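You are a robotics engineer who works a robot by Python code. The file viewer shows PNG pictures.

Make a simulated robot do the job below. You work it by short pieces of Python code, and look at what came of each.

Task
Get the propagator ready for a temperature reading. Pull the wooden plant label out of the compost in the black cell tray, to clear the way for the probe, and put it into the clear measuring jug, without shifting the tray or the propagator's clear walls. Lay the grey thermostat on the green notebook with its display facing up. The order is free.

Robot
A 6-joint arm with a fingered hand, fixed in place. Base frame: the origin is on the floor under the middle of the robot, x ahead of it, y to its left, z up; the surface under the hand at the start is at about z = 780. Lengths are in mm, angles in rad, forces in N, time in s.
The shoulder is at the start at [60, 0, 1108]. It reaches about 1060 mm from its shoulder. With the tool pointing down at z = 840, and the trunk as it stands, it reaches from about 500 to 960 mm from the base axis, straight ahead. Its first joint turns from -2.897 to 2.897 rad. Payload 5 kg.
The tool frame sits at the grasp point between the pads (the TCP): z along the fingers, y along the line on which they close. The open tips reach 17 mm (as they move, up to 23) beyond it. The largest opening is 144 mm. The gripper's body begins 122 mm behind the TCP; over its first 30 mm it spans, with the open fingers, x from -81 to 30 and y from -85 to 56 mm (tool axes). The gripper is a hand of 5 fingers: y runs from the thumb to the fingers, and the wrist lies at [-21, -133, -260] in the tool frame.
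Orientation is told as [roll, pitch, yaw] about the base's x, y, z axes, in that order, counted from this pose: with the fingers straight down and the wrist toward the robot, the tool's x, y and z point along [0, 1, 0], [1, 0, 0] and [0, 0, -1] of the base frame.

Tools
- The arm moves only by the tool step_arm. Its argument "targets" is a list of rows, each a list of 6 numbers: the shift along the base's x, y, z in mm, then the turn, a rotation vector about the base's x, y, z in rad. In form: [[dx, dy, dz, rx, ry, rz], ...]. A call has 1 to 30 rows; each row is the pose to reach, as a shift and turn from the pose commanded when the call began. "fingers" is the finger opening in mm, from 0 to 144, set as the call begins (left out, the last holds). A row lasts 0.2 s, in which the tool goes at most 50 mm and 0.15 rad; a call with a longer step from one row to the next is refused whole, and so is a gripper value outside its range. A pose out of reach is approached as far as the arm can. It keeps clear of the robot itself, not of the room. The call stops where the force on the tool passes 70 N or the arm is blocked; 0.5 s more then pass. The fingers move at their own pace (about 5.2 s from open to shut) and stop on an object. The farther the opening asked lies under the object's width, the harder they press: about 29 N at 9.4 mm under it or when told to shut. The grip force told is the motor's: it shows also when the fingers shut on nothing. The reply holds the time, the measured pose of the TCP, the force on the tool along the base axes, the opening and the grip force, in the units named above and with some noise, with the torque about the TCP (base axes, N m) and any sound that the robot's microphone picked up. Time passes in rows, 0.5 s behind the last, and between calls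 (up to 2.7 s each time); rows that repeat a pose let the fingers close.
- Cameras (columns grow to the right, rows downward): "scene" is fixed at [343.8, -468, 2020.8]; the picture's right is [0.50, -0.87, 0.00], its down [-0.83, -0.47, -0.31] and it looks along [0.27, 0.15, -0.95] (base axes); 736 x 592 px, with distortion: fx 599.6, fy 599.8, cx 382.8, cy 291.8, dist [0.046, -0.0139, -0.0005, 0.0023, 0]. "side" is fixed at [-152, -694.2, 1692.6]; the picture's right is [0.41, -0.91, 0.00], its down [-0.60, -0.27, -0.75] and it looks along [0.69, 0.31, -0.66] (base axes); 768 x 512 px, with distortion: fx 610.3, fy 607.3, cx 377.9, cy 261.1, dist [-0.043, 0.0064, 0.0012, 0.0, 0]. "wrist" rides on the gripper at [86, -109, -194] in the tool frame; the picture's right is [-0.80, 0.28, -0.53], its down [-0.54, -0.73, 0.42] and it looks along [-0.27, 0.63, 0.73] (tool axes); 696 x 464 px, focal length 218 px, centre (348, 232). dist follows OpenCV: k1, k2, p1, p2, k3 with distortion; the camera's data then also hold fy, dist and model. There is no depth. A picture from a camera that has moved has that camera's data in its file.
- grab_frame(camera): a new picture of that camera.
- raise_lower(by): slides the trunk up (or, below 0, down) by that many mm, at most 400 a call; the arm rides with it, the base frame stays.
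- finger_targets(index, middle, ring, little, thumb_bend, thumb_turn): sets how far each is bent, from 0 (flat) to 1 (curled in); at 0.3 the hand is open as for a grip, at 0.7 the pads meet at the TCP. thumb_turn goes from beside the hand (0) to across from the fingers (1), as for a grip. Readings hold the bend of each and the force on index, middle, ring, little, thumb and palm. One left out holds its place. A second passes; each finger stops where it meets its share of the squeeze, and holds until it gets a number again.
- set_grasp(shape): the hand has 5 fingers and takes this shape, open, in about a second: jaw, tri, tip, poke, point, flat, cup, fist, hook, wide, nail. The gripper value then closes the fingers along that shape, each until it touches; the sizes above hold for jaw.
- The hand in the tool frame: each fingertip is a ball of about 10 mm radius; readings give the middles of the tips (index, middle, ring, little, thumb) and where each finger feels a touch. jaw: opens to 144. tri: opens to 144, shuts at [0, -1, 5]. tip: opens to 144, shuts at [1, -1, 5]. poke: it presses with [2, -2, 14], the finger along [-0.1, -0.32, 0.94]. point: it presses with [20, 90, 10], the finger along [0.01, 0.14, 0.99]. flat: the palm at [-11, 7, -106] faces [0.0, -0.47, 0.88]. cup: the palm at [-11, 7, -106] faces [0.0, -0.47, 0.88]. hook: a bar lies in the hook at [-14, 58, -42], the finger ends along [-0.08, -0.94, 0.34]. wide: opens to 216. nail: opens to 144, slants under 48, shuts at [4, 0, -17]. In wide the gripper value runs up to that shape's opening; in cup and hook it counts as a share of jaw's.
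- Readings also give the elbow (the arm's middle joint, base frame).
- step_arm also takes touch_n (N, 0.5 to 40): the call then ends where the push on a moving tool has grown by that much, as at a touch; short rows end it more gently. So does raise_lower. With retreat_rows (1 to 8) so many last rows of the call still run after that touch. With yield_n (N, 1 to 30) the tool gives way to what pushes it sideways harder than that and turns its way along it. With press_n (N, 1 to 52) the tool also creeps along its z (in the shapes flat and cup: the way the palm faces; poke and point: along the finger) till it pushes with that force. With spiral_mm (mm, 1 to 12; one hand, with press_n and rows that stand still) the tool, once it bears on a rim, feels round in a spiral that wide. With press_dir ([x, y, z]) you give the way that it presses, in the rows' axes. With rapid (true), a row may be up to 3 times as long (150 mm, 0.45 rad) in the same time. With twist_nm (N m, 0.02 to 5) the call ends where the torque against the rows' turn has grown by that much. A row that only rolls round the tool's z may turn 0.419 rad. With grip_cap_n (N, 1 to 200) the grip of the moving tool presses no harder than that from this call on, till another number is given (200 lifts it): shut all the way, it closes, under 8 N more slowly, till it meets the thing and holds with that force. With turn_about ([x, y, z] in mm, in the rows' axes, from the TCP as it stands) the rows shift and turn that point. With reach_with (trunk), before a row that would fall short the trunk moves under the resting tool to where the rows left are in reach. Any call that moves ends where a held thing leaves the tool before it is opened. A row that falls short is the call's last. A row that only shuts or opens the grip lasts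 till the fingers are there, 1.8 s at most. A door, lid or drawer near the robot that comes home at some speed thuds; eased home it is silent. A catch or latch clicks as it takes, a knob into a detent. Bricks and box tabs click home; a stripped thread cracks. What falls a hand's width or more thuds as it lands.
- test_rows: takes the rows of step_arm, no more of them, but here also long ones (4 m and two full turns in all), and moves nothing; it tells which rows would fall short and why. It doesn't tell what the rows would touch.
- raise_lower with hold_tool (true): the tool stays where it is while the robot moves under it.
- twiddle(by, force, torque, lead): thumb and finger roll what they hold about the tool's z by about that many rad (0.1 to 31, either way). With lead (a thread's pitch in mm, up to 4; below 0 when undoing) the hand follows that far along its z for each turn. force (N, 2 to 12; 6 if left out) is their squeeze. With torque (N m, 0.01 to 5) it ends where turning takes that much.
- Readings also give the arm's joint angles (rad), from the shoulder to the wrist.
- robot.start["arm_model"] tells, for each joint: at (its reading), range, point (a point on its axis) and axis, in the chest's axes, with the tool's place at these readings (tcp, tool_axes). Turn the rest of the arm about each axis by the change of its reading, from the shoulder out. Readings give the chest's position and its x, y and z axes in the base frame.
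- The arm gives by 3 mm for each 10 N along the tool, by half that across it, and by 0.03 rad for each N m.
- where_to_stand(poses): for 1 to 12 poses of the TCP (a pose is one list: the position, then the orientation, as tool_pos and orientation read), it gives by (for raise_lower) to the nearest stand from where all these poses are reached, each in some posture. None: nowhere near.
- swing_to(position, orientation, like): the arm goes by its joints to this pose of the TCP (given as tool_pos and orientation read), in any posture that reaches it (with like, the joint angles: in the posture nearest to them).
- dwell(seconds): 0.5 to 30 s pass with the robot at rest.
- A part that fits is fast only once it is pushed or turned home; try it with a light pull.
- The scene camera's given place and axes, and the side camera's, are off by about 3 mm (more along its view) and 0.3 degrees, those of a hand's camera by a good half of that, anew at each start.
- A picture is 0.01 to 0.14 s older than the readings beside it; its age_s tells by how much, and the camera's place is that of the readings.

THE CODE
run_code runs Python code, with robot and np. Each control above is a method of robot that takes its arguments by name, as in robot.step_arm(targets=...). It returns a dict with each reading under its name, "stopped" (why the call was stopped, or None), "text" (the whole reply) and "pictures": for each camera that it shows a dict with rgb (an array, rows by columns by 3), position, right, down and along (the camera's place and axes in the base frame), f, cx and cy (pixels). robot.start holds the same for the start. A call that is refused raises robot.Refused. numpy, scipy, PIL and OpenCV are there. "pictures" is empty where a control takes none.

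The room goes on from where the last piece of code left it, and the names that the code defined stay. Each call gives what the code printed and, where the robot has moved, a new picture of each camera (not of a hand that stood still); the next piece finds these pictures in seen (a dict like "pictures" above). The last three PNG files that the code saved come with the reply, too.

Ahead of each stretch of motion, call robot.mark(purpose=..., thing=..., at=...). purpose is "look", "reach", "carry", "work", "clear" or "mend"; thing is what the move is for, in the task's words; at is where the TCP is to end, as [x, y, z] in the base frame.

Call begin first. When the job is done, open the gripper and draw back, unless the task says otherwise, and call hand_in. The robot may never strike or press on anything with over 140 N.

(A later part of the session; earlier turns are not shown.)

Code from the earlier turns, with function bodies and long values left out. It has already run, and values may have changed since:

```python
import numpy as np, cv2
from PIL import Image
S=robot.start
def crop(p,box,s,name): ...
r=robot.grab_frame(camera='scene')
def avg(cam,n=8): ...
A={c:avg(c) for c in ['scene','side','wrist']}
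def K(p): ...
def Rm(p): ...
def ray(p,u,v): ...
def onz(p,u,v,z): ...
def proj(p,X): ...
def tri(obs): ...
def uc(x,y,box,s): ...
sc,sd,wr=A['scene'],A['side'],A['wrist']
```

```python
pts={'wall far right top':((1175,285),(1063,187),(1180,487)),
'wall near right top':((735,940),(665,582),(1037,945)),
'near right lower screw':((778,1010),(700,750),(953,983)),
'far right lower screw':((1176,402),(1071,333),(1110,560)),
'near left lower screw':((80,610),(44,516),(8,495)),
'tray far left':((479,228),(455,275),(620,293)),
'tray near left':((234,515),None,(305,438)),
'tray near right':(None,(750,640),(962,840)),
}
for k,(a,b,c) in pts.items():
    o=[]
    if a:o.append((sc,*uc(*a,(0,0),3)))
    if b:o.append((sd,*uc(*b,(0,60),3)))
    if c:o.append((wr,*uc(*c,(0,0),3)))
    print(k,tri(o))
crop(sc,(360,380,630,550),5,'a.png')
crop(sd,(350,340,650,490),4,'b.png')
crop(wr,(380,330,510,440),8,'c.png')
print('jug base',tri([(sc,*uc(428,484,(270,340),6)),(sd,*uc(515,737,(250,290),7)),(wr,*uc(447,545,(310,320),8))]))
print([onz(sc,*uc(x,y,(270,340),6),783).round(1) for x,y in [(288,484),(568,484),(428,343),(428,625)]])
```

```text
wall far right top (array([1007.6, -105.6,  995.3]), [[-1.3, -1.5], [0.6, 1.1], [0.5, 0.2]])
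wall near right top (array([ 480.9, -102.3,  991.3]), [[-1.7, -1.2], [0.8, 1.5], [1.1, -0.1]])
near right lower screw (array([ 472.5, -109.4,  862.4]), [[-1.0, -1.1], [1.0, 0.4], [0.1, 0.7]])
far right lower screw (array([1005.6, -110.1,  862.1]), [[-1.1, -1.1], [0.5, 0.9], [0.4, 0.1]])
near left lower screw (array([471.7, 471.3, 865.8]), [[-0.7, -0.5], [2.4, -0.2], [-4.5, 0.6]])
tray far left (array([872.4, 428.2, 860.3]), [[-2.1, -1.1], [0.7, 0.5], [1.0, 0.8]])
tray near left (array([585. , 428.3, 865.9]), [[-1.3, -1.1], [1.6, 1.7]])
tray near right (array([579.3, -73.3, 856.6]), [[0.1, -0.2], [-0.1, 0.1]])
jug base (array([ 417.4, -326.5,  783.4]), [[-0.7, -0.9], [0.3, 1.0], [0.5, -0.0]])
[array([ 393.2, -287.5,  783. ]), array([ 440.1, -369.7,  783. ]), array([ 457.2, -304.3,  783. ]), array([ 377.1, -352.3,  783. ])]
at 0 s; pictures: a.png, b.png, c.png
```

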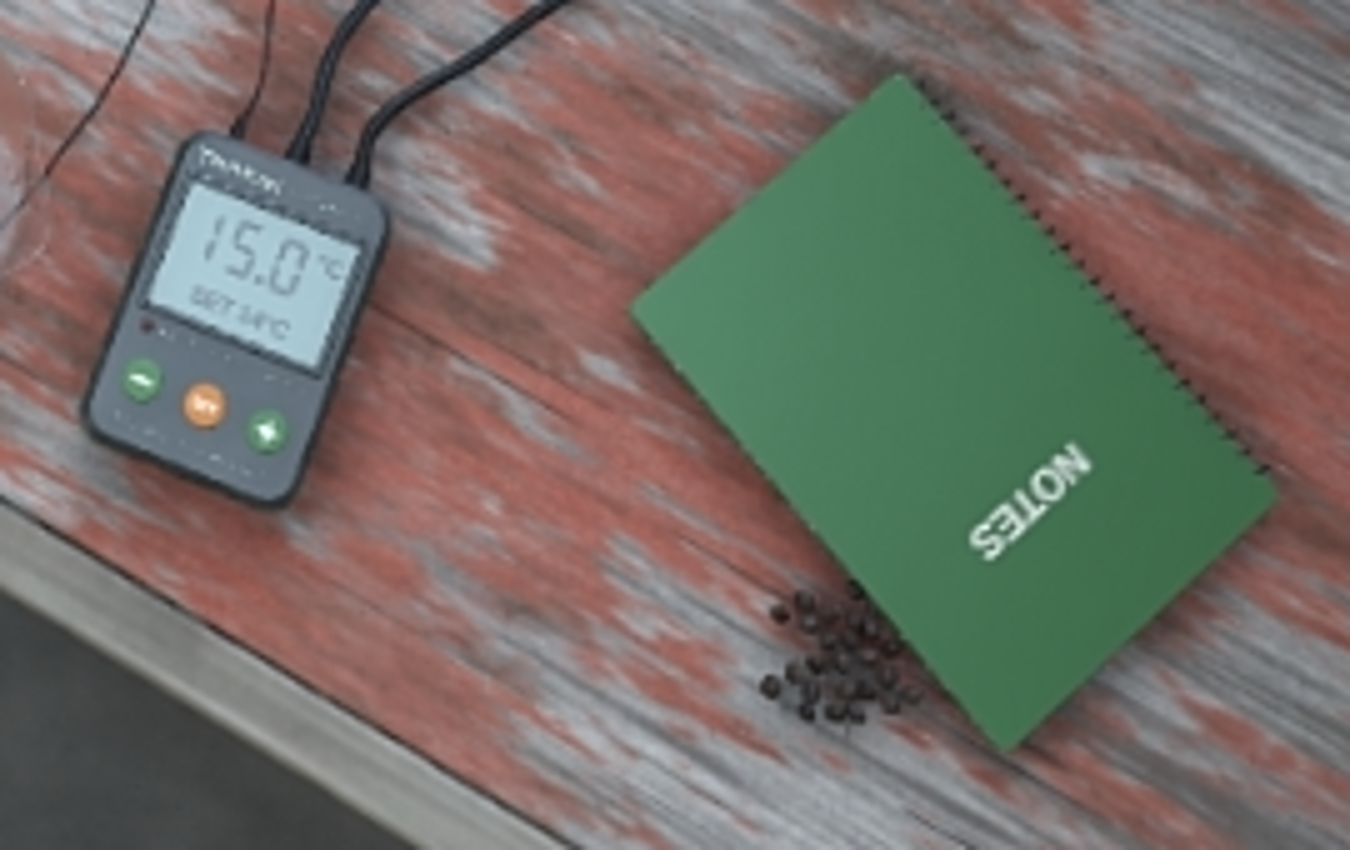

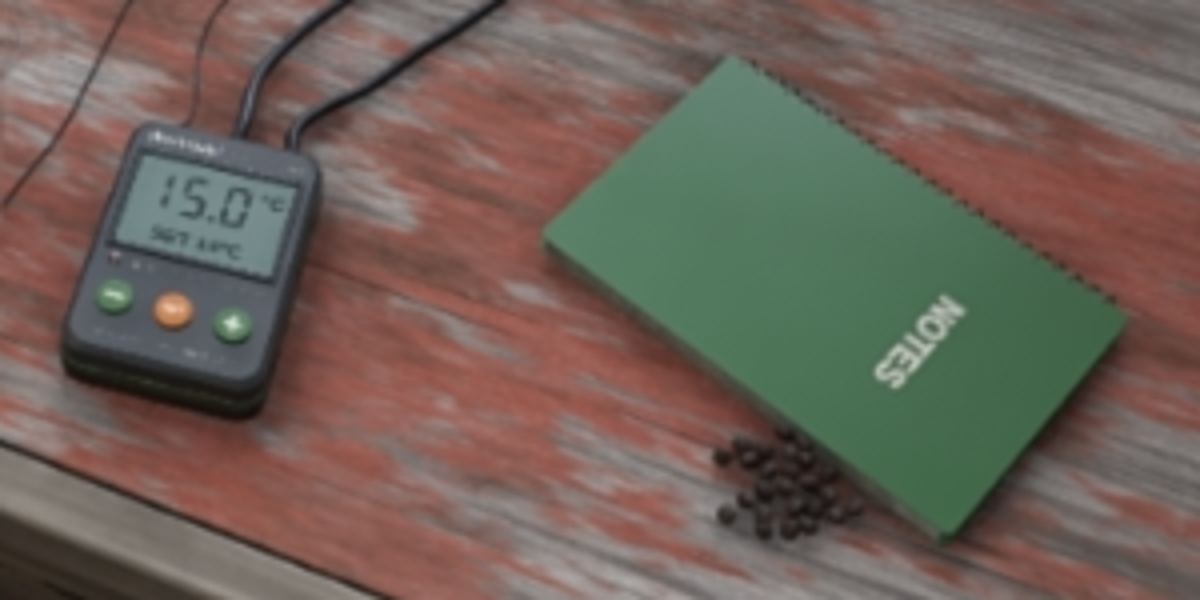

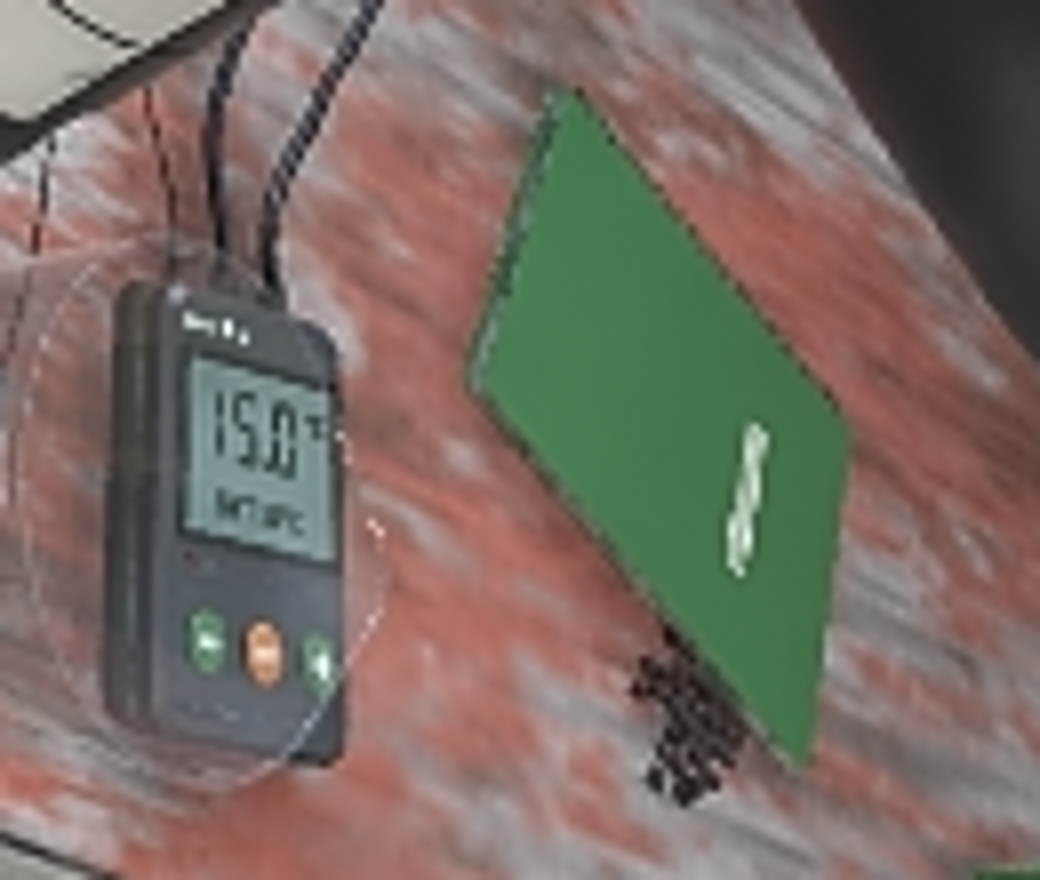

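```python
from scipy.spatial.transform import Rotation as Rot
from scipy.optimize import least_squares
OB={}
def add(k,a,b,c,bx):
    OB[k]={n:uc(*q,*bb) for n,q,bb in zip(['scene','side','wrist'],(a,b,c),bx) if q}
for i,(a,b,c) in enumerate([((709,696),(692,770),(766,720)),((785,726),(766,787),(824,733)),((861,757),(841,806),(882,745))]):
    add('btn%d'%i,a,b,c,[((270,340),6),((240,260),5),((310,320),8)])
for k,(a,b,c) in zip(['ltop','lbot'],[((240,260),(283,150),(535,208)),((503,793),(490,822),(338,695))]):
    add(k,a,b,c,[((270,110),16),((245,140),16),((305,150),18)])
for k,(a,b,c) in pts.items():
    if k!='near left lower screw': add(k,a,b,c,[((0,0),3),((0,60),3),((0,0),3)])
add('cell00',(484,260),(457,291),(631,316),[((0,0),3),((0,60),3),((0,0),3)])
add('cell60',(275,508),None,(367,447),[((0,0),3),((0,60),3),((0,0),3)])
bx=[((360,380),5),((350,340),4),((380,330),8)]
add('nb0',(630,310),(543,236),(481,390),bx)
add('nb1',(899,71),(731,55),(570,84),bx)
add('nb2',(1281,494),(1129,319),(853,433),bx)
add('nb3',(1008,754),(946,538),(806,778),bx)
add('d0',(192,183),(143,155),(193,358),bx)
add('d1',(361,246),(298,189),(333,390),bx)
add('d2',(317,370),(273,279),(336,563),bx)
add('d3',(147,301),(113,242),(184,528),bx)
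def adj(p,x):
    q=dict(p); R=Rot.from_rotvec(x[3:]).as_matrix()
    q['position']=p['position']+x[:3]
    for k in ['right','down','along']: q[k]=R@p[k]
    return q
names=list(OB); cams=['scene','side','wrist']
X0=np.array([tri([(A[c],*uv) for c,uv in OB[k].items()])[0] for k in names])
def res(x):
    C={c:adj(A[c],x[6*i:6*i+6]) for i,c in enumerate(cams)}
    X=x[18:].reshape(-1,3); r=[]
    for k,Xk in zip(names,X):
        w=1/0.3 if k[:2] in('bt','nb','d0','d1','d2','d3','ce','lt','lb') else 1/0.8
        for c,uv in OB[k].items(): r+=list((proj(C[c],Xk)[0]-uv)*w)
    for i,s in enumerate([1,1,.6]):
        r+=list(x[6*i:6*i+3]/(2.5*s))+list(x[6*i+3:6*i+6]/(0.004*s))
    return np.array(r)
sol=least_squares(res,np.r_[np.zeros(18),X0.ravel()],x_scale=np.r_[np.tile([1,1,1,.001,.001,.001],3),np.ones(X0.size)],loss='soft_l1')
print(sol.x[:18].reshape(3,6).round(4),sol.cost)
XX=dict(zip(names,sol.x[18:].reshape(-1,3)))
for k in names: print(k,XX[k].round(1))
CX={c:sol.x[6*i:6*i+6] for i,c in enumerate(cams)}
C={c:adj(A[c],CX[c]) for c in cams}
def overlay(p,box,s,curves,name,enh=False):
    im=np.array(Image.fromarray(p['rgb']).crop(box).resize(((box[2]-box[0])*s,(box[3]-box[1])*s),Image.BICUBIC))
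    for cv in curves:
        uv=proj(p,cv)
        for u,v in uv: cv2.circle(im,(int(round((u-box[0]+.5)*s-.5)),int(round((v-box[1]+.5)*s-.5))),2,(0,255,255),-1)
    Image.fromarray(im).save(name)
def circ(c,r,n=24): 
    t=np.linspace(0,2*np.pi,n,endpoint=False); return np.array(c)+np.c_[r*np.cos(t),r*np.sin(t),0*t]
jb=onz(C['scene'],*uc(428,484,(270,340),6),784); print(jb)
cur=[circ(jb,47),circ([jb[0],jb[1],925],58)]
overlay(C['scene'],(270,340,450,500),6,cur,'a.png')
overlay(C['wrist'],(310,320,450,440),8,cur,'b.png')
overlay(C['side'],(250,290,400,440),7,cur,'c.png')
```

```text
[[-4.2440e-01 -1.6593e+00  7.4910e-01  4.0000e-03 -2.6000e-03 -1.2000e-03]
 [ 5.2170e-01  1.3741e+00 -1.7760e-01 -2.0000e-03  7.0000e-04 -2.3000e-03]
 [-3.3200e-02  6.4200e-02 -1.9620e-01 -6.0000e-04  8.0000e-04  2.0000e-03]] 14.765417129406769
btn0 [ 405.7 -442.2  811.1]
btn1 [ 409.5 -468.1  811.5]
btn2 [ 413.1 -494.1  811.7]
ltop [860.5  58.5 961.6]
lbot [860.3  36.3 850.9]
wall far right top [1013.4 -104.8  992. ]
wall near right top [ 482.9 -101.6  989.7]
near right lower screw [ 474.4 -108.6  860.6]
far right lower screw [1012.  -108.9  857.8]
tray far left [884.1 438.8 848.9]
tray near left [592.1 442.4 851.5]
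tray near right [581.3 -74.3 853.2]
cell00 [859.7 413.3 854.4]
cell60 [612.3 423.6 846.8]
nb0 [ 526.6 -597.7  790. ]
nb1 [ 665.4 -649.9  791. ]
nb2 [ 589.2 -845.4  790.5]
nb3 [ 450.7 -791.3  790.3]
d0 [ 480.9 -423.   810.4]
d1 [ 493.  -492.9  808.9]
d2 [ 443.  -500.4  809.4]
d3 [ 432.8 -429.7  808.7]
[ 419.68573416 -325.38623601  784.        ]
at 0 s; pictures: a.png, b.png, c.png
```

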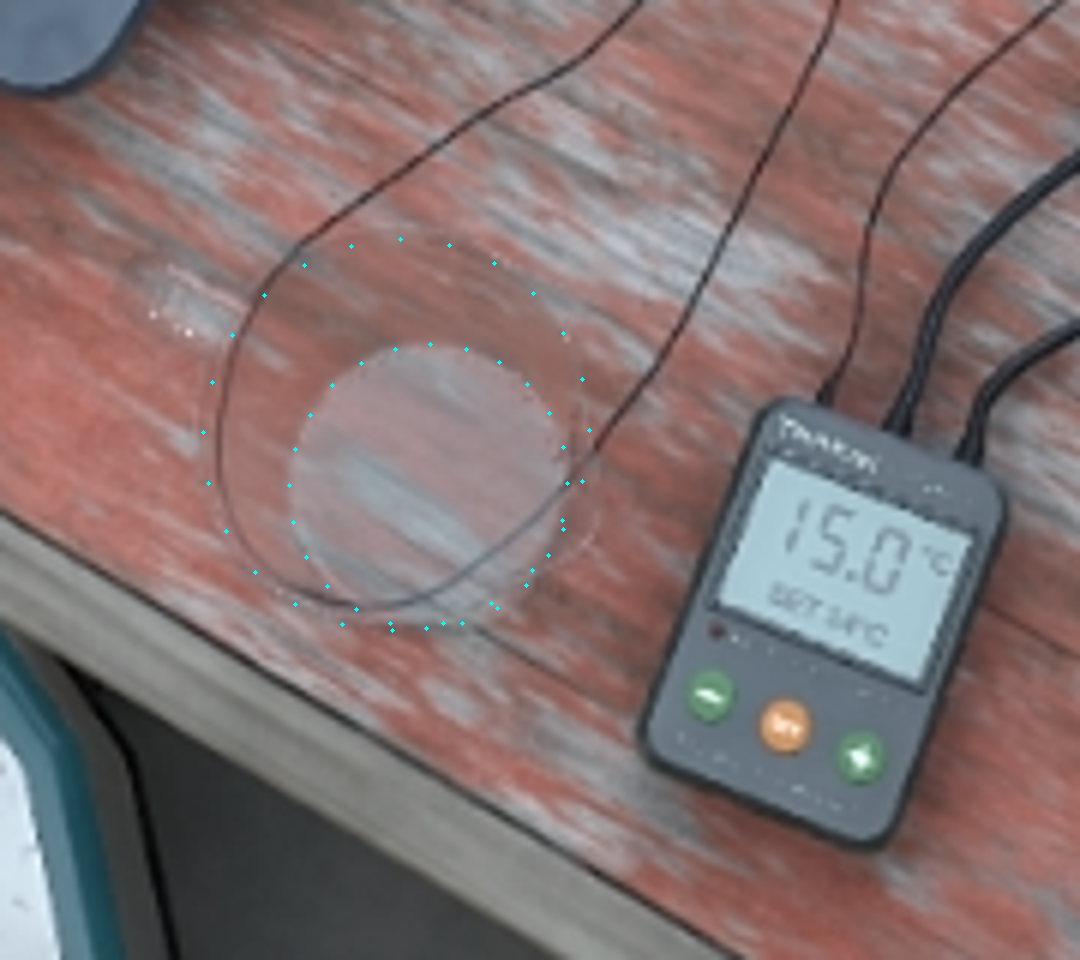

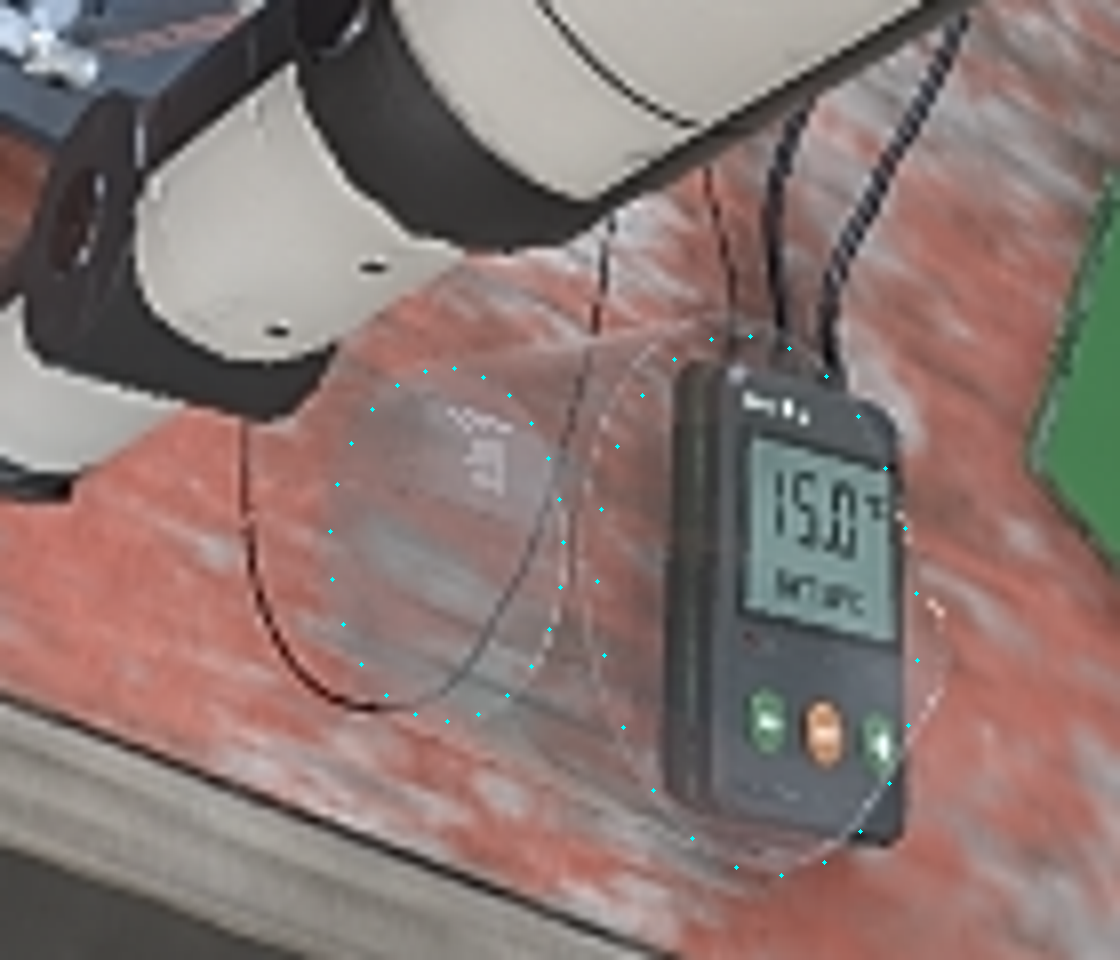

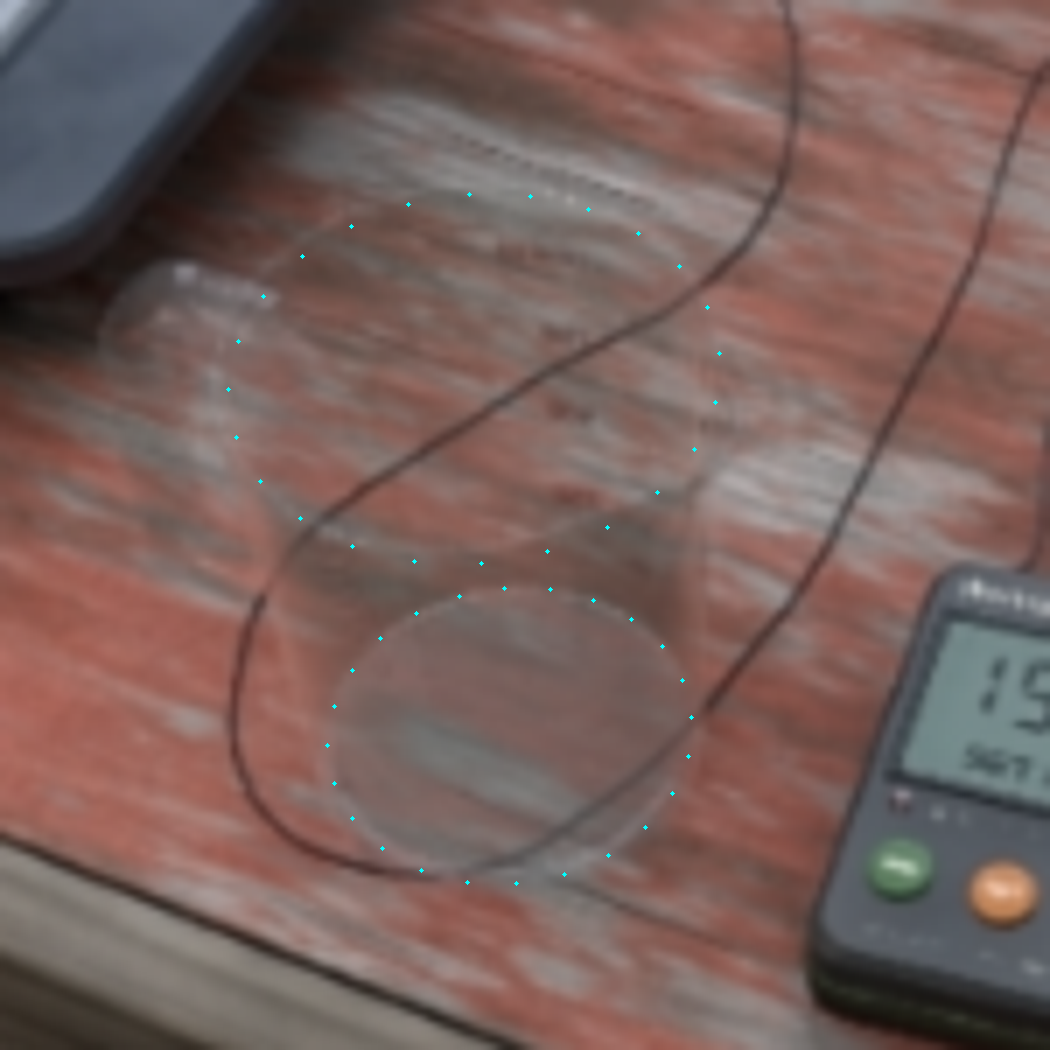

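```python
from scipy.ndimage import map_coordinates
LT,LB=XX['ltop'],XX['lbot']; u=(LT-LB)/np.linalg.norm(LT-LB); print(u,np.linalg.norm(LT-LB))
def prof(p,t0,t1,half=6,LT=LT,LB=LB):
    a,b=proj(p,[LB,LT]); d=(b-a)/np.linalg.norm(b-a); n=np.array([-d[1],d[0]])
    s=np.arange(-half,half+.01,.1); im=p['f32'][...,0]
    pr=np.mean([map_coordinates(im,((a+(b-a)*t)[None]+s[:,None]*n)[:,::-1].T,order=1) for t in np.linspace(t0,t1,20)],0)
    mid=len(s)//2; top=pr[mid-8:mid+9].mean()
    l=s[np.argmax(pr>(top+pr[:10].mean())/2)]; r=s[::-1][np.argmax(pr[::-1]>(top+pr[-10:].mean())/2)]
    t=(t0+t1)/2; X=LB+(LT-LB)*t
    e1=np.cross(u,[1,0,0]);e1/=np.linalg.norm(e1);e2=np.cross(e1,u)
    g=[(proj(p,X+e)[0]-proj(p,X)[0])@n for e in(e1,e2)]
    return r-l,(l+r)/2,g
W=[prof(C['scene'],.45,.85),prof(C['side'],.35,.6),prof(C['wrist'],.35,.65)]
print(W)
for yaw in range(-40,50,10):
    y=np.radians(yaw); print(yaw,[round(w/abs(g[0]*np.cos(y)-g[1]*np.sin(y)),1) for w,_,g in W])
# thermostat outline
for n,q in {'L1':(172,165),'L2':(88,390),'R1':(385,235),'R2':(300,480),'T1':(225,134),'T2':(360,188),'B1':(110,446),'B2':(255,505)}.items():
    print(n,onz(C['scene'],*uc(*q,(360,380),5),802).round(1))
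print('spout',onz(C['scene'],*uc(600,525,(270,340),6),924), onz(C['wrist'],*uc(948,635,(310,320),8),924))
print('nb',np.mean([XX['nb%d'%i] for i in range(4)],0))
poses=[[860,55,945,-.2,0,0],[860,90,1150,-.2,0,0],[420,-325,950,0,0,-.8],[465,-461,800,0,0,-1.42],[575,-720,810,0,0,-1.42],[575,-720,810,0,0,-1.94]]
print(robot.where_to_stand(poses=poses)['text'])
for p in poses: print(robot.where_to_stand(poses=[p])['text'])
```

```text
[0.00201654 0.19629812 0.98054219] 112.83442761924033
[(np.float64(4.599999999999984), np.float64(-2.1316282072803006e-14), [np.float64(-0.27640730610206043), np.float64(0.38664942141581976)]), (np.float64(5.4999999999999805), np.float64(0.049999999999978506), [np.float64(-0.32039964143846955), np.float64(0.2782995721294817)]), (np.float64(4.799999999999983), np.float64(0.09999999999997833), [np.float64(-0.3360565483690545), np.float64(0.033285879792875436)])]
-40 [np.float64(125.0), np.float64(82.6), np.float64(20.3)]
-30 [np.float64(99.9), np.float64(39.8), np.float64(17.5)]
-20 [np.float64(36.1), np.float64(26.7), np.float64(15.8)]
-10 [np.float64(22.4), np.float64(20.6), np.float64(14.8)]
0 [np.float64(16.6), np.float64(17.2), np.float64(14.3)]
10 [np.float64(13.6), np.float64(15.1), np.float64(14.3)]
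20 [np.float64(11.7), np.float64(13.9), np.float64(14.7)]
30 [np.float64(10.6), np.float64(13.2), np.float64(15.6)]
40 [np.float64(10.0), np.float64(13.0), np.float64(17.2)]
L1 [ 484.2 -412.3  802. ]
L2 [ 392.3 -426.1  802. ]
R1 [ 502.3 -499.3  802. ]
R2 [ 404. -514.  802.]
T1 [ 505.5 -424.8  802. ]
T2 [ 513.5 -482.   802. ]
B1 [ 378.4 -443.9  802. ]
B2 [ 387.3 -503.3  802. ]
spout [ 426.16078479 -392.5261612   924.        ] [ 429.0149845  -395.97476762  924.        ]
nb [ 557.99872185 -721.07348733  790.44881148]
by: None
by: 0.0
by: None
by: 0.0
by: 0.0
by: None
by: None
at 0 s; pictures: scene, wrist, side
```

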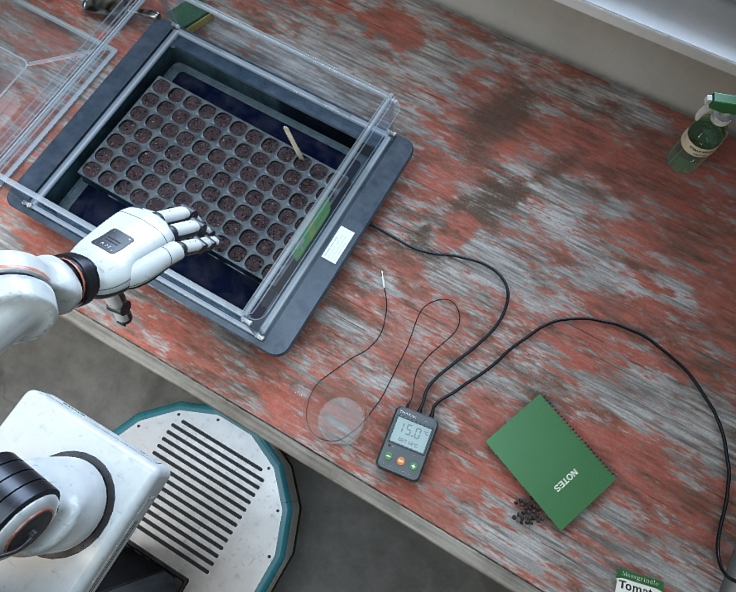

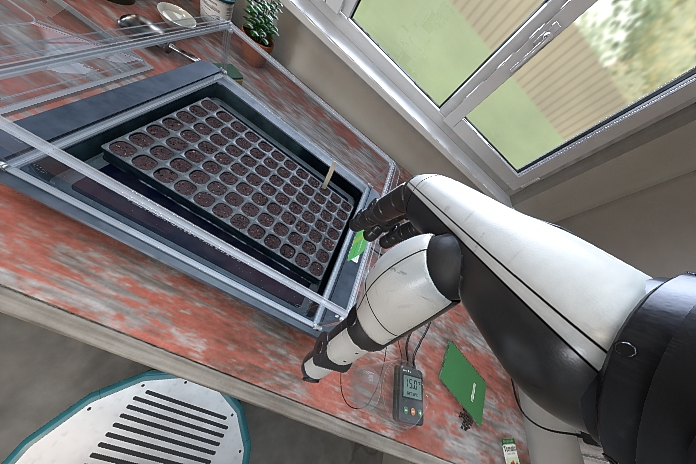

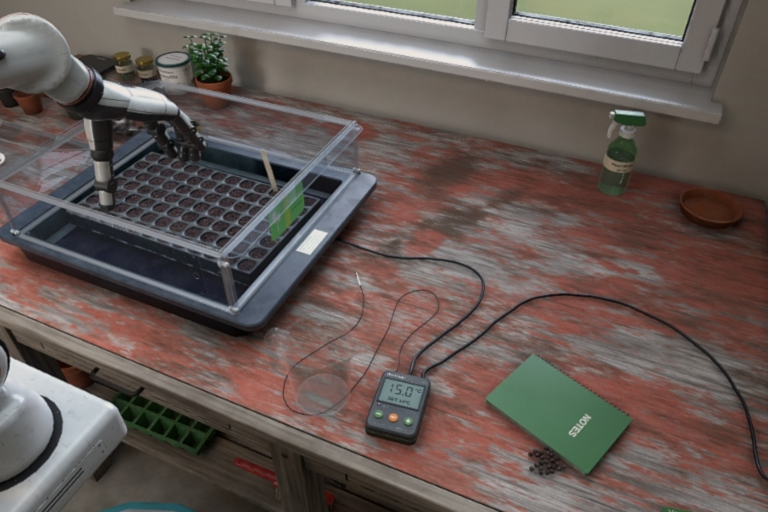

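```python
AM=S['arm_model']; q0=np.array(AM['at']); RG=np.array(AM['range']); PT=np.array(AM['point']); AX=np.array(AM['axis'])
R0=np.array([[0,1,0],[1,0,0],[0,0,-1.]]).T
def Rof(o): return Rot.from_euler('xyz',o).as_matrix()@R0
def fk(q,cz=1107.5):
    R=np.eye(3);t=np.zeros(3);pts=[]
    for i in range(7):
        pts.append(R@PT[i]+t)
        if i==2: continue
        Ri=Rot.from_rotvec(AX[i]/np.linalg.norm(AX[i])*(q[i]-q0[i])).as_matrix()
        t=t+R@(PT[i]-Ri@PT[i]);R=R@Ri
    off=np.array([0,0,cz])
    return R@np.array(AM['tcp'])+t+off,R@np.array(AM['tool_axes']).T,np.array(pts)+off
idx=[0,1,3,4,5,6]
def ik(p,R,q=None,cz=1107.5):
    q=np.array(q0 if q is None else q,float)
    def f(x):
        qq=q.copy();qq[idx]=x;pp,RR,_=fk(qq,cz)
        return np.r_[pp-p,300*Rot.from_matrix(RR@R.T).as_rotvec()]
    s=least_squares(f,np.clip(q[idx],RG[idx,0]+1e-3,RG[idx,1]-1e-3),bounds=(RG[idx,0],RG[idx,1]),max_nfev=60)
    q[idx]=s.x; return q,np.linalg.norm(s.fun)
np.set_printoptions(suppress=True,precision=2,linewidth=160)
for p in [[860,55,945,-.2,0,0],[860,55,945,0,0,0],[860,66,1000,-.2,0,0],[860,76,1050,-.2,0,0],[860,90,1150,-.2,0,0],[700,0,1170,-.1,0,0],[420,-325,1150,0,0,-.7],[420,-325,930,0,0,-.7],[420,-325,930,0,0,-1.2],[465,-461,800,0,0,-1.42],[465,-461,980,0,0,-1.42]]+[[558,-721,810,0,0,y] for y in(-1.94,-1.42,-1.2,-1,-.8,-.6,-.36)]:
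    q,e=ik(np.array(p[:3]),Rof(p[3:])); print(p,q,round(e,1),robot.where_to_stand(poses=[p])['text'])
```

```text
[860, 55, 945, -0.2, 0, 0] [-0.13  0.79  0.    1.18 -0.62  0.67  0.19] 0.0 by: 0.0
[860, 55, 945, 0, 0, 0] [-0.05  0.78  0.    1.21 -0.22  0.6  -0.06] 0.0 by: 0.0
[860, 66, 1000, -0.2, 0, 0] [-0.15  0.75  0.    1.11 -0.6   0.8   0.1 ] 0.0 by: 0.0
[860, 76, 1050, -0.2, 0, 0] [-0.16  0.73  0.    1.03 -0.61  0.92  0.03] 0.0 by: 0.0
[860, 90, 1150, -0.2, 0, 0] [-0.18  0.76  0.    0.73 -0.65  1.23 -0.16] 0.0 by: None
[700, 0, 1170, -0.1, 0, 0] [-0.01  0.16  0.    1.55 -0.36  0.91 -0.21] 0.0 by: 0.0
[420, -325, 1150, 0, 0, -0.7] [ 0.81 -0.27  0.    2.05 -0.12  0.83 -0.38] 0.0 by: 0.0
[420, -325, 930, 0, 0, -0.7] [ 0.81  0.01  0.    2.37  0.47  0.15 -0.63] 0.0 by: 0.0
[420, -325, 930, 0, 0, -1.2] [ 0.62  0.02  0.    2.36 -1.17  0.45  1.39] 0.0 by: 0.0
[465, -461, 800, 0, 0, -1.42] [ 0.74  0.6   0.    1.95 -1.53  0.46  1.86] 0.0 by: 0.0
[465, -461, 980, 0, 0, -1.42] [ 0.74  0.27  0.    1.9  -0.94  0.67  1.07] 0.0 by: 0.0
[558, -721, 810, 0, 0, -1.94] [ 0.84  1.51  0.    0.21 -1.    1.34  0.9 ] 16.4 by: None
[558, -721, 810, 0, 0, -1.42] [ 0.91  1.27  0.    0.66 -0.69  0.8   0.59] 0.0 by: None
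[558, -721, 810, 0, 0, -1.2] [ 0.95  1.23  0.    0.73 -0.45  0.66  0.26] 0.0 by: None
[558, -721, 810, 0, 0, -1] [ 0.99  1.23  0.    0.72 -0.17  0.63 -0.14] 0.0 by: None
[558, -721, 810, 0, 0, -0.8] [ 1.02  1.28  0.    0.64  0.06  0.7  -0.56] 0.0 by: None
[558, -721, 810, 0, 0, -0.6] [ 1.05  1.38  0.    0.44 -2.52 -0.89  2.71] 0.0 by: None
[558, -721, 810, 0, 0, -0.36] [ 1.08  1.51  0.    0.21  0.21  1.11 -1.22] 12.4 by: None
at 0 s; pictures: scene, wrist, side
```

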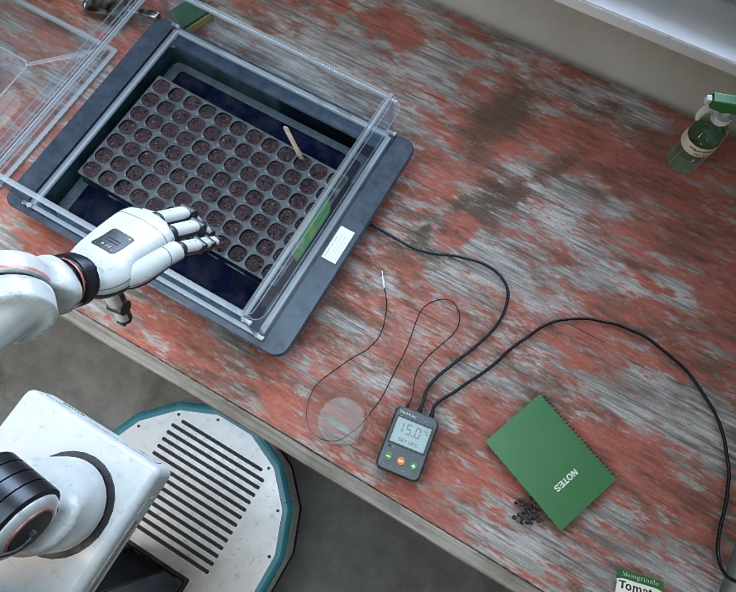

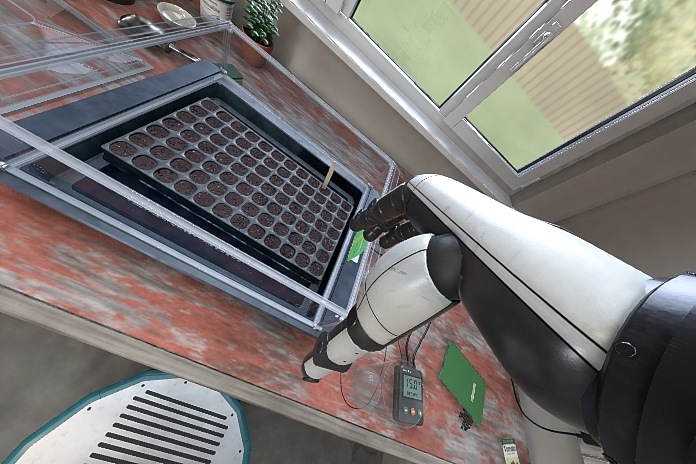

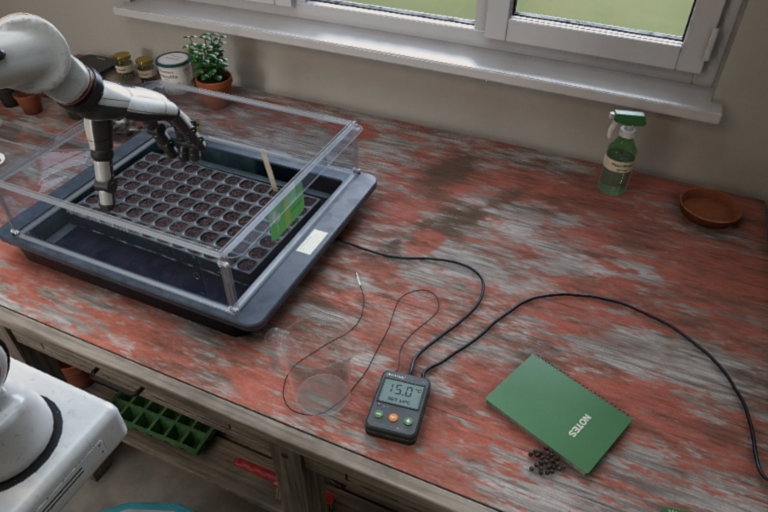

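```python
cmdP=np.array(S['tool_pos'],float); cmdR=Rof(S['orientation'])
def row(p,R): return list(np.r_[np.array(p)-cmdP,Rot.from_matrix(R@cmdR.T).as_rotvec()])
def test(poses): 
    return robot.test_rows(targets=[row(p[:3],Rof(p[3:])) for p in poses])['text']
route=[[700,50,1110,-.1,0,0],[860,66,1000,-.2,0,0],[860,55,945,-.2,0,0],[860,70,1020,-.2,0,0],[700,0,1170,-.1,0,-.2],[420,-325,1150,0,0,-1.1],[420,-325,930,0,0,-1.2],[420,-325,990,0,0,-1.2],[465,-461,960,0,0,-1.42],[465,-461,800,0,0,-1.42],[470,-490,860,0,0,-1.42],[570,-715,860,0,0,-1.42],[570,-715,810,0,0,-1.42],[570,-715,900,0,0,-1.42]]
print(test(route))
print(test(route[:-3]+[[570,-715,860,0,0,-1.7],[570,-715,810,0,0,-1.7]]))
print(test(route[:-3]+[[575,-690,860,0,0,-1.8],[575,-690,810,0,0,-1.8]]))
```

```text
every row is in reach
fingertips at the last pose, as now bent (base frame): [[591.0, -793.0, 896.0], [567.0, -798.0, 895.0], [544.0, -803.0, 901.0], [522.0, -803.0, 927.0], [557.0, -633.0, 898.0]]
every row is in reach
fingertips at the last pose, as now bent (base frame): [[569.0, -796.0, 806.0], [544.0, -794.0, 805.0], [521.0, -792.0, 811.0], [499.0, -786.0, 837.0], [581.0, -632.0, 808.0]]
every row is in reach
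fingertips at the last pose, as now bent (base frame): [[565.0, -771.0, 806.0], [541.0, -766.0, 805.0], [518.0, -762.0, 811.0], [497.0, -754.0, 837.0], [594.0, -609.0, 808.0]]
at 0 s; pictures: scene, wrist, side
```

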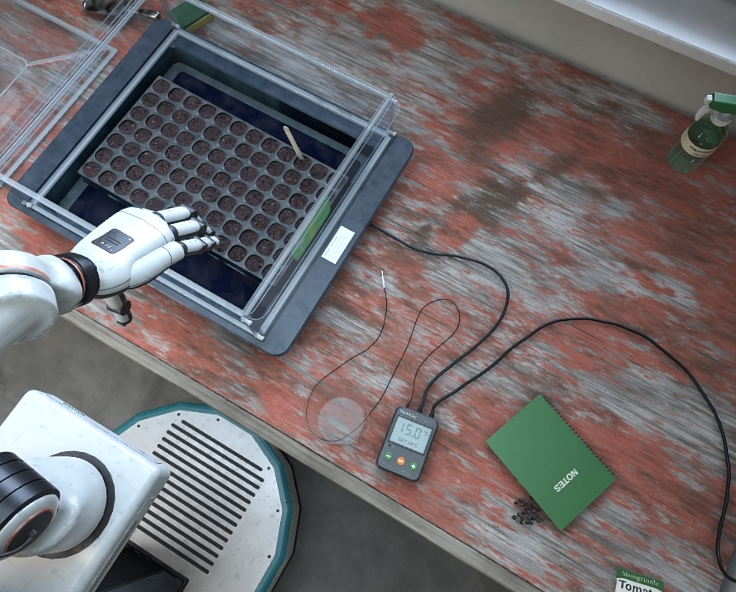

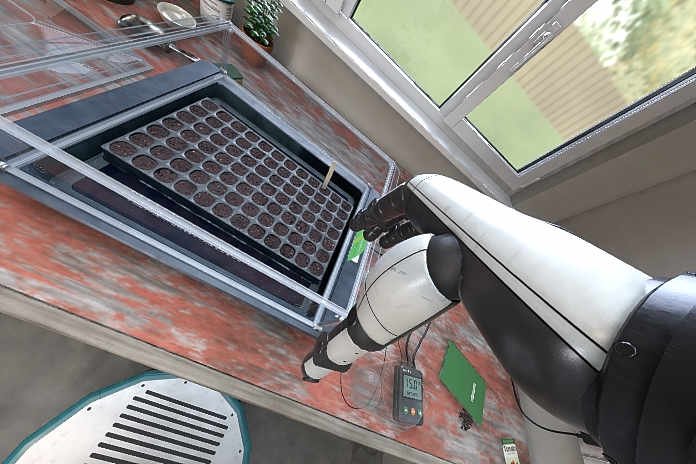

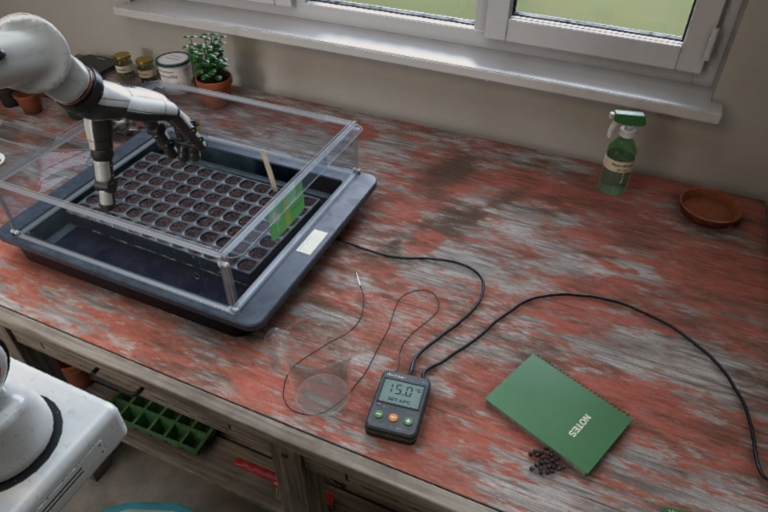

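```python
from scipy.interpolate import CubicSpline, PchipInterpolator
def plan(ws,n=None,v=34,w=.1,ease=True):
    Y=np.array([np.zeros(6)]+[row(p[:3],Rof(p[3:]) if len(p)==6 else p[3]) for p in ws])
    d=np.maximum(np.linalg.norm(np.diff(Y[:,:3],axis=0),axis=1)/v,np.linalg.norm(np.diff(Y[:,3:],axis=0),axis=1)/w)
    s=np.r_[0,np.cumsum(d)]; f=PchipInterpolator(s,Y)
    if n is None: n=int(np.ceil(s[-1]*1.3))+1
    t=np.linspace(0,1,n+1)
    if ease:
        tt=np.linspace(0,1,401); vv=np.minimum(1,np.minimum(tt,1-tt)/.22)+.03; c=np.r_[0,np.cumsum((vv[1:]+vv[:-1]))]; t=np.interp(t,tt,c/c[-1])
    return f(t[1:]*s[-1])
def show(r):
    for k in ['stopped','time_s','tool_pos','orientation','wrist_force','wrist_torque','width','gripper_force','bend','finger forces','fingertips','joint angles','chest position']: print(k,r.get(k))
    for k in r:
        if k not in S: print(k,r[k])
def go(rows,**kw):
    global cmdP,cmdR,last
    r=robot.step_arm(targets=np.array(rows).tolist(),**kw); last=r
    if r['stopped']:
        cmdP=np.array(r['tool_pos'],float);cmdR=Rof(r['orientation'])
    else:
        cmdP=cmdP+np.array(rows[-1][:3]);cmdR=Rot.from_rotvec(rows[-1][3:]).as_matrix()@cmdR
    print(r['text']); return r
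oL=[-.197,0,.04]
pre=LT+u*36
rows=plan([[740,52,1110,-.15,0,.03],[*pre,*oL]],n=20)
print((rows[:,:3]+cmdP).round(0)); print(robot.test_rows(targets=rows.tolist())['text'])
robot.mark(purpose='reach',thing='wooden plant label',at=(LT-u*16).tolist())
r=robot.set_grasp(shape='tip'); print(r['text'])
r=go(rows,fingers=36)
```

```text
[[ 454.   -2. 1151.]
 [ 466.    1. 1151.]
 [ 485.    5. 1151.]
 [ 511.   10. 1150.]
 [ 541.   17. 1148.]
 [ 572.   23. 1145.]
 [ 601.   29. 1141.]
 [ 629.   34. 1136.]
 [ 657.   39. 1131.]
 [ 683.   44. 1125.]
 [ 709.   48. 1119.]
 [ 734.   51. 1112.]
 [ 758.   54. 1103.]
 [ 781.   57. 1088.]
 [ 803.   60. 1068.]
 [ 824.   62. 1045.]
 [ 840.   64. 1025.]
 [ 851.   65. 1010.]
 [ 858.   65. 1000.]
 [ 861.   66.  997.]]
every row is in reach
fingertips at the last pose, as now bent (base frame): [[941.0, 77.0, 991.0], [943.0, 52.0, 995.0], [945.0, 31.0, 1005.0], [943.0, 14.0, 1035.0], [778.0, 62.0, 995.0]]
time_s: 0.9
tool_pos: [449.4, -2.8, 1151.7]
orientation: [0.001, 0.0, -0.003]
wrist_force: [-0.4, 0.2, -0.7]
wrist_torque: [0.02, -0.01, 0.03]
width: 139.9
gripper_force: 0.0
shape: tip
bend: [0.32, 0.9, 0.94, 0.93, 0.31, 0.97]
finger forces: [0.0, 0.1, 0.0, 0.0, 0.0, 0.0]
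fingertips: [[0.7, 75.5, 6.5], [-12.6, -4.4, -60.0], [-36.9, -10.0, -75.7], [-51.7, -12.6, -80.6], [-0.1, -83.0, 2.8]]
joint angles: [0.093, -0.56, 0.0, 2.265, -0.169, 0.925, -0.37]
elbow: [-92.7, 15.2, 1430.4]
trunk travel left (down, up): [-517.0, 73.0]
chest position: [-0.3, 0.6, 1107.5]
chest axes: [[1.0, 0.0, 0.0], [0.0, 1.0, -0.0004], [0.0, 0.0004, 1.0]]
time_s: 5.8
tool_pos: [861.5, 65.6, 997.4]
orientation: [-0.195, 0.0, 0.039]
wrist_force: [0.7, 0.5, 0.3]
wrist_torque: [0.02, 0.02, 0.0]
width: 34.7
gripper_force: 0.1
shape: tip
bend: [0.6, 0.93, 0.95, 0.96, 0.61, 1.0]
finger forces: [0.0, 0.1, 0.0, 0.0, 0.0, 0.0]
fingertips: [[2.2, 27.6, 5.8], [-12.9, -3.9, -67.7], [-34.8, -9.9, -79.3], [-52.2, -11.2, -87.8], [-0.2, -30.5, 4.9]]
joint angles: [-0.133, 0.74, 0.0, 1.133, -0.55, 0.761, 0.044]
elbow: [323.2, 35.8, 1340.4]
joints allow a turn about the tool's z of: [1.047, -0.873]
trunk travel left (down, up): [-517.0, 73.0]
chest position: [1.9, 1.5, 1107.1]
chest axes: [[1.0, 0.0, -0.0017], [0.0, 1.0, -0.0006], [0.0017, 0.0006, 1.0]]
at 6 s; pictures: scene, wrist, side
```

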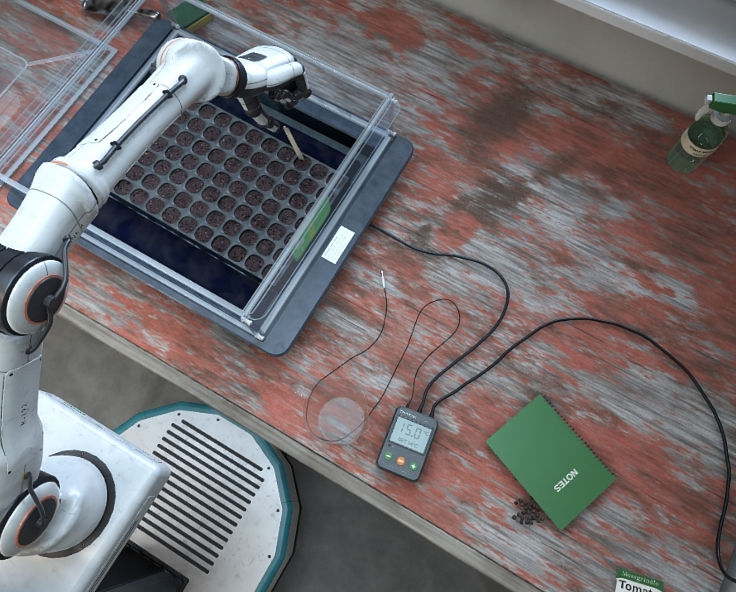

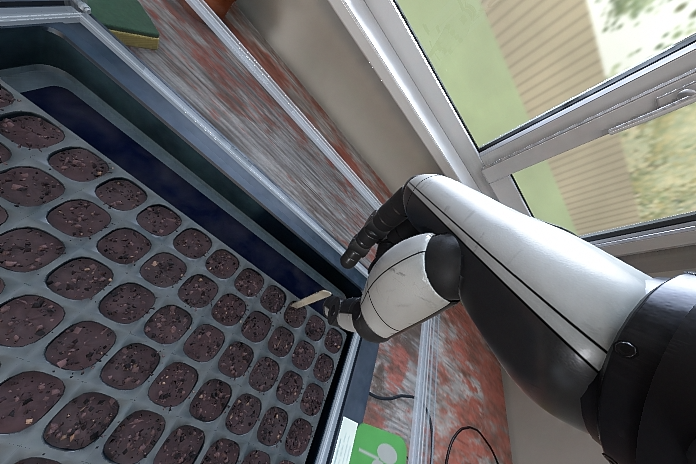

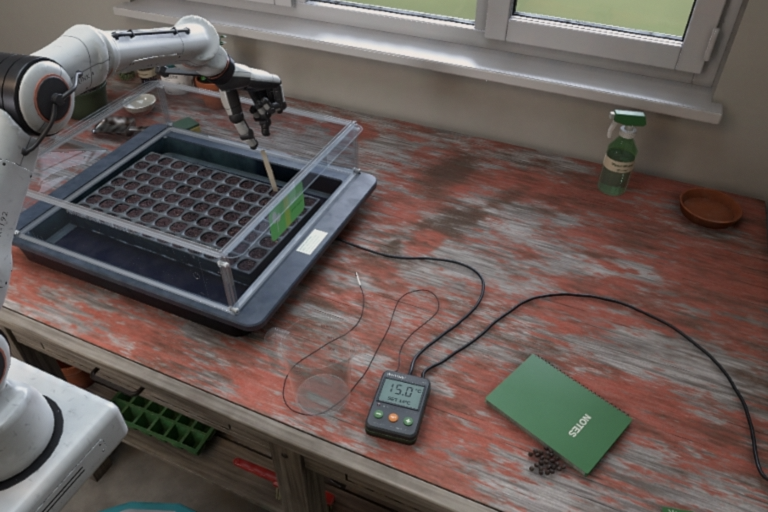

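```python
B={c:avg(c,6) for c in cams}
Bc={c:(adj(B[c],CX[c]) if c!='wrist' else B[c]) for c in cams}
def tips(r): return np.array(r['tool_pos'])+np.array(r['fingertips'])@Rof(r['orientation']).T
T=tips(last); print(T)
cur=[np.array([LT,LB]),T[[0,4]]]
overlay(Bc['scene'],(245,85,325,170),12,cur,'a.png')
overlay(Bc['side'],(225,110,305,200),12,cur,'b.png')
overlay(Bc['wrist'],(275,240,375,335),11,cur,'c.png')
print(B['wrist']['position'])
```

```text
[[ 889.04   67.71  991.28]
 [ 857.58   65.91 1066.32]
 [ 852.34   46.45 1081.94]
 [ 851.64   30.99 1093.65]
 [ 831.07   63.27  992.63]]
[ 749.7  182.6 1172.2]
at 6 s; pictures: a.png, b.png, c.png
```

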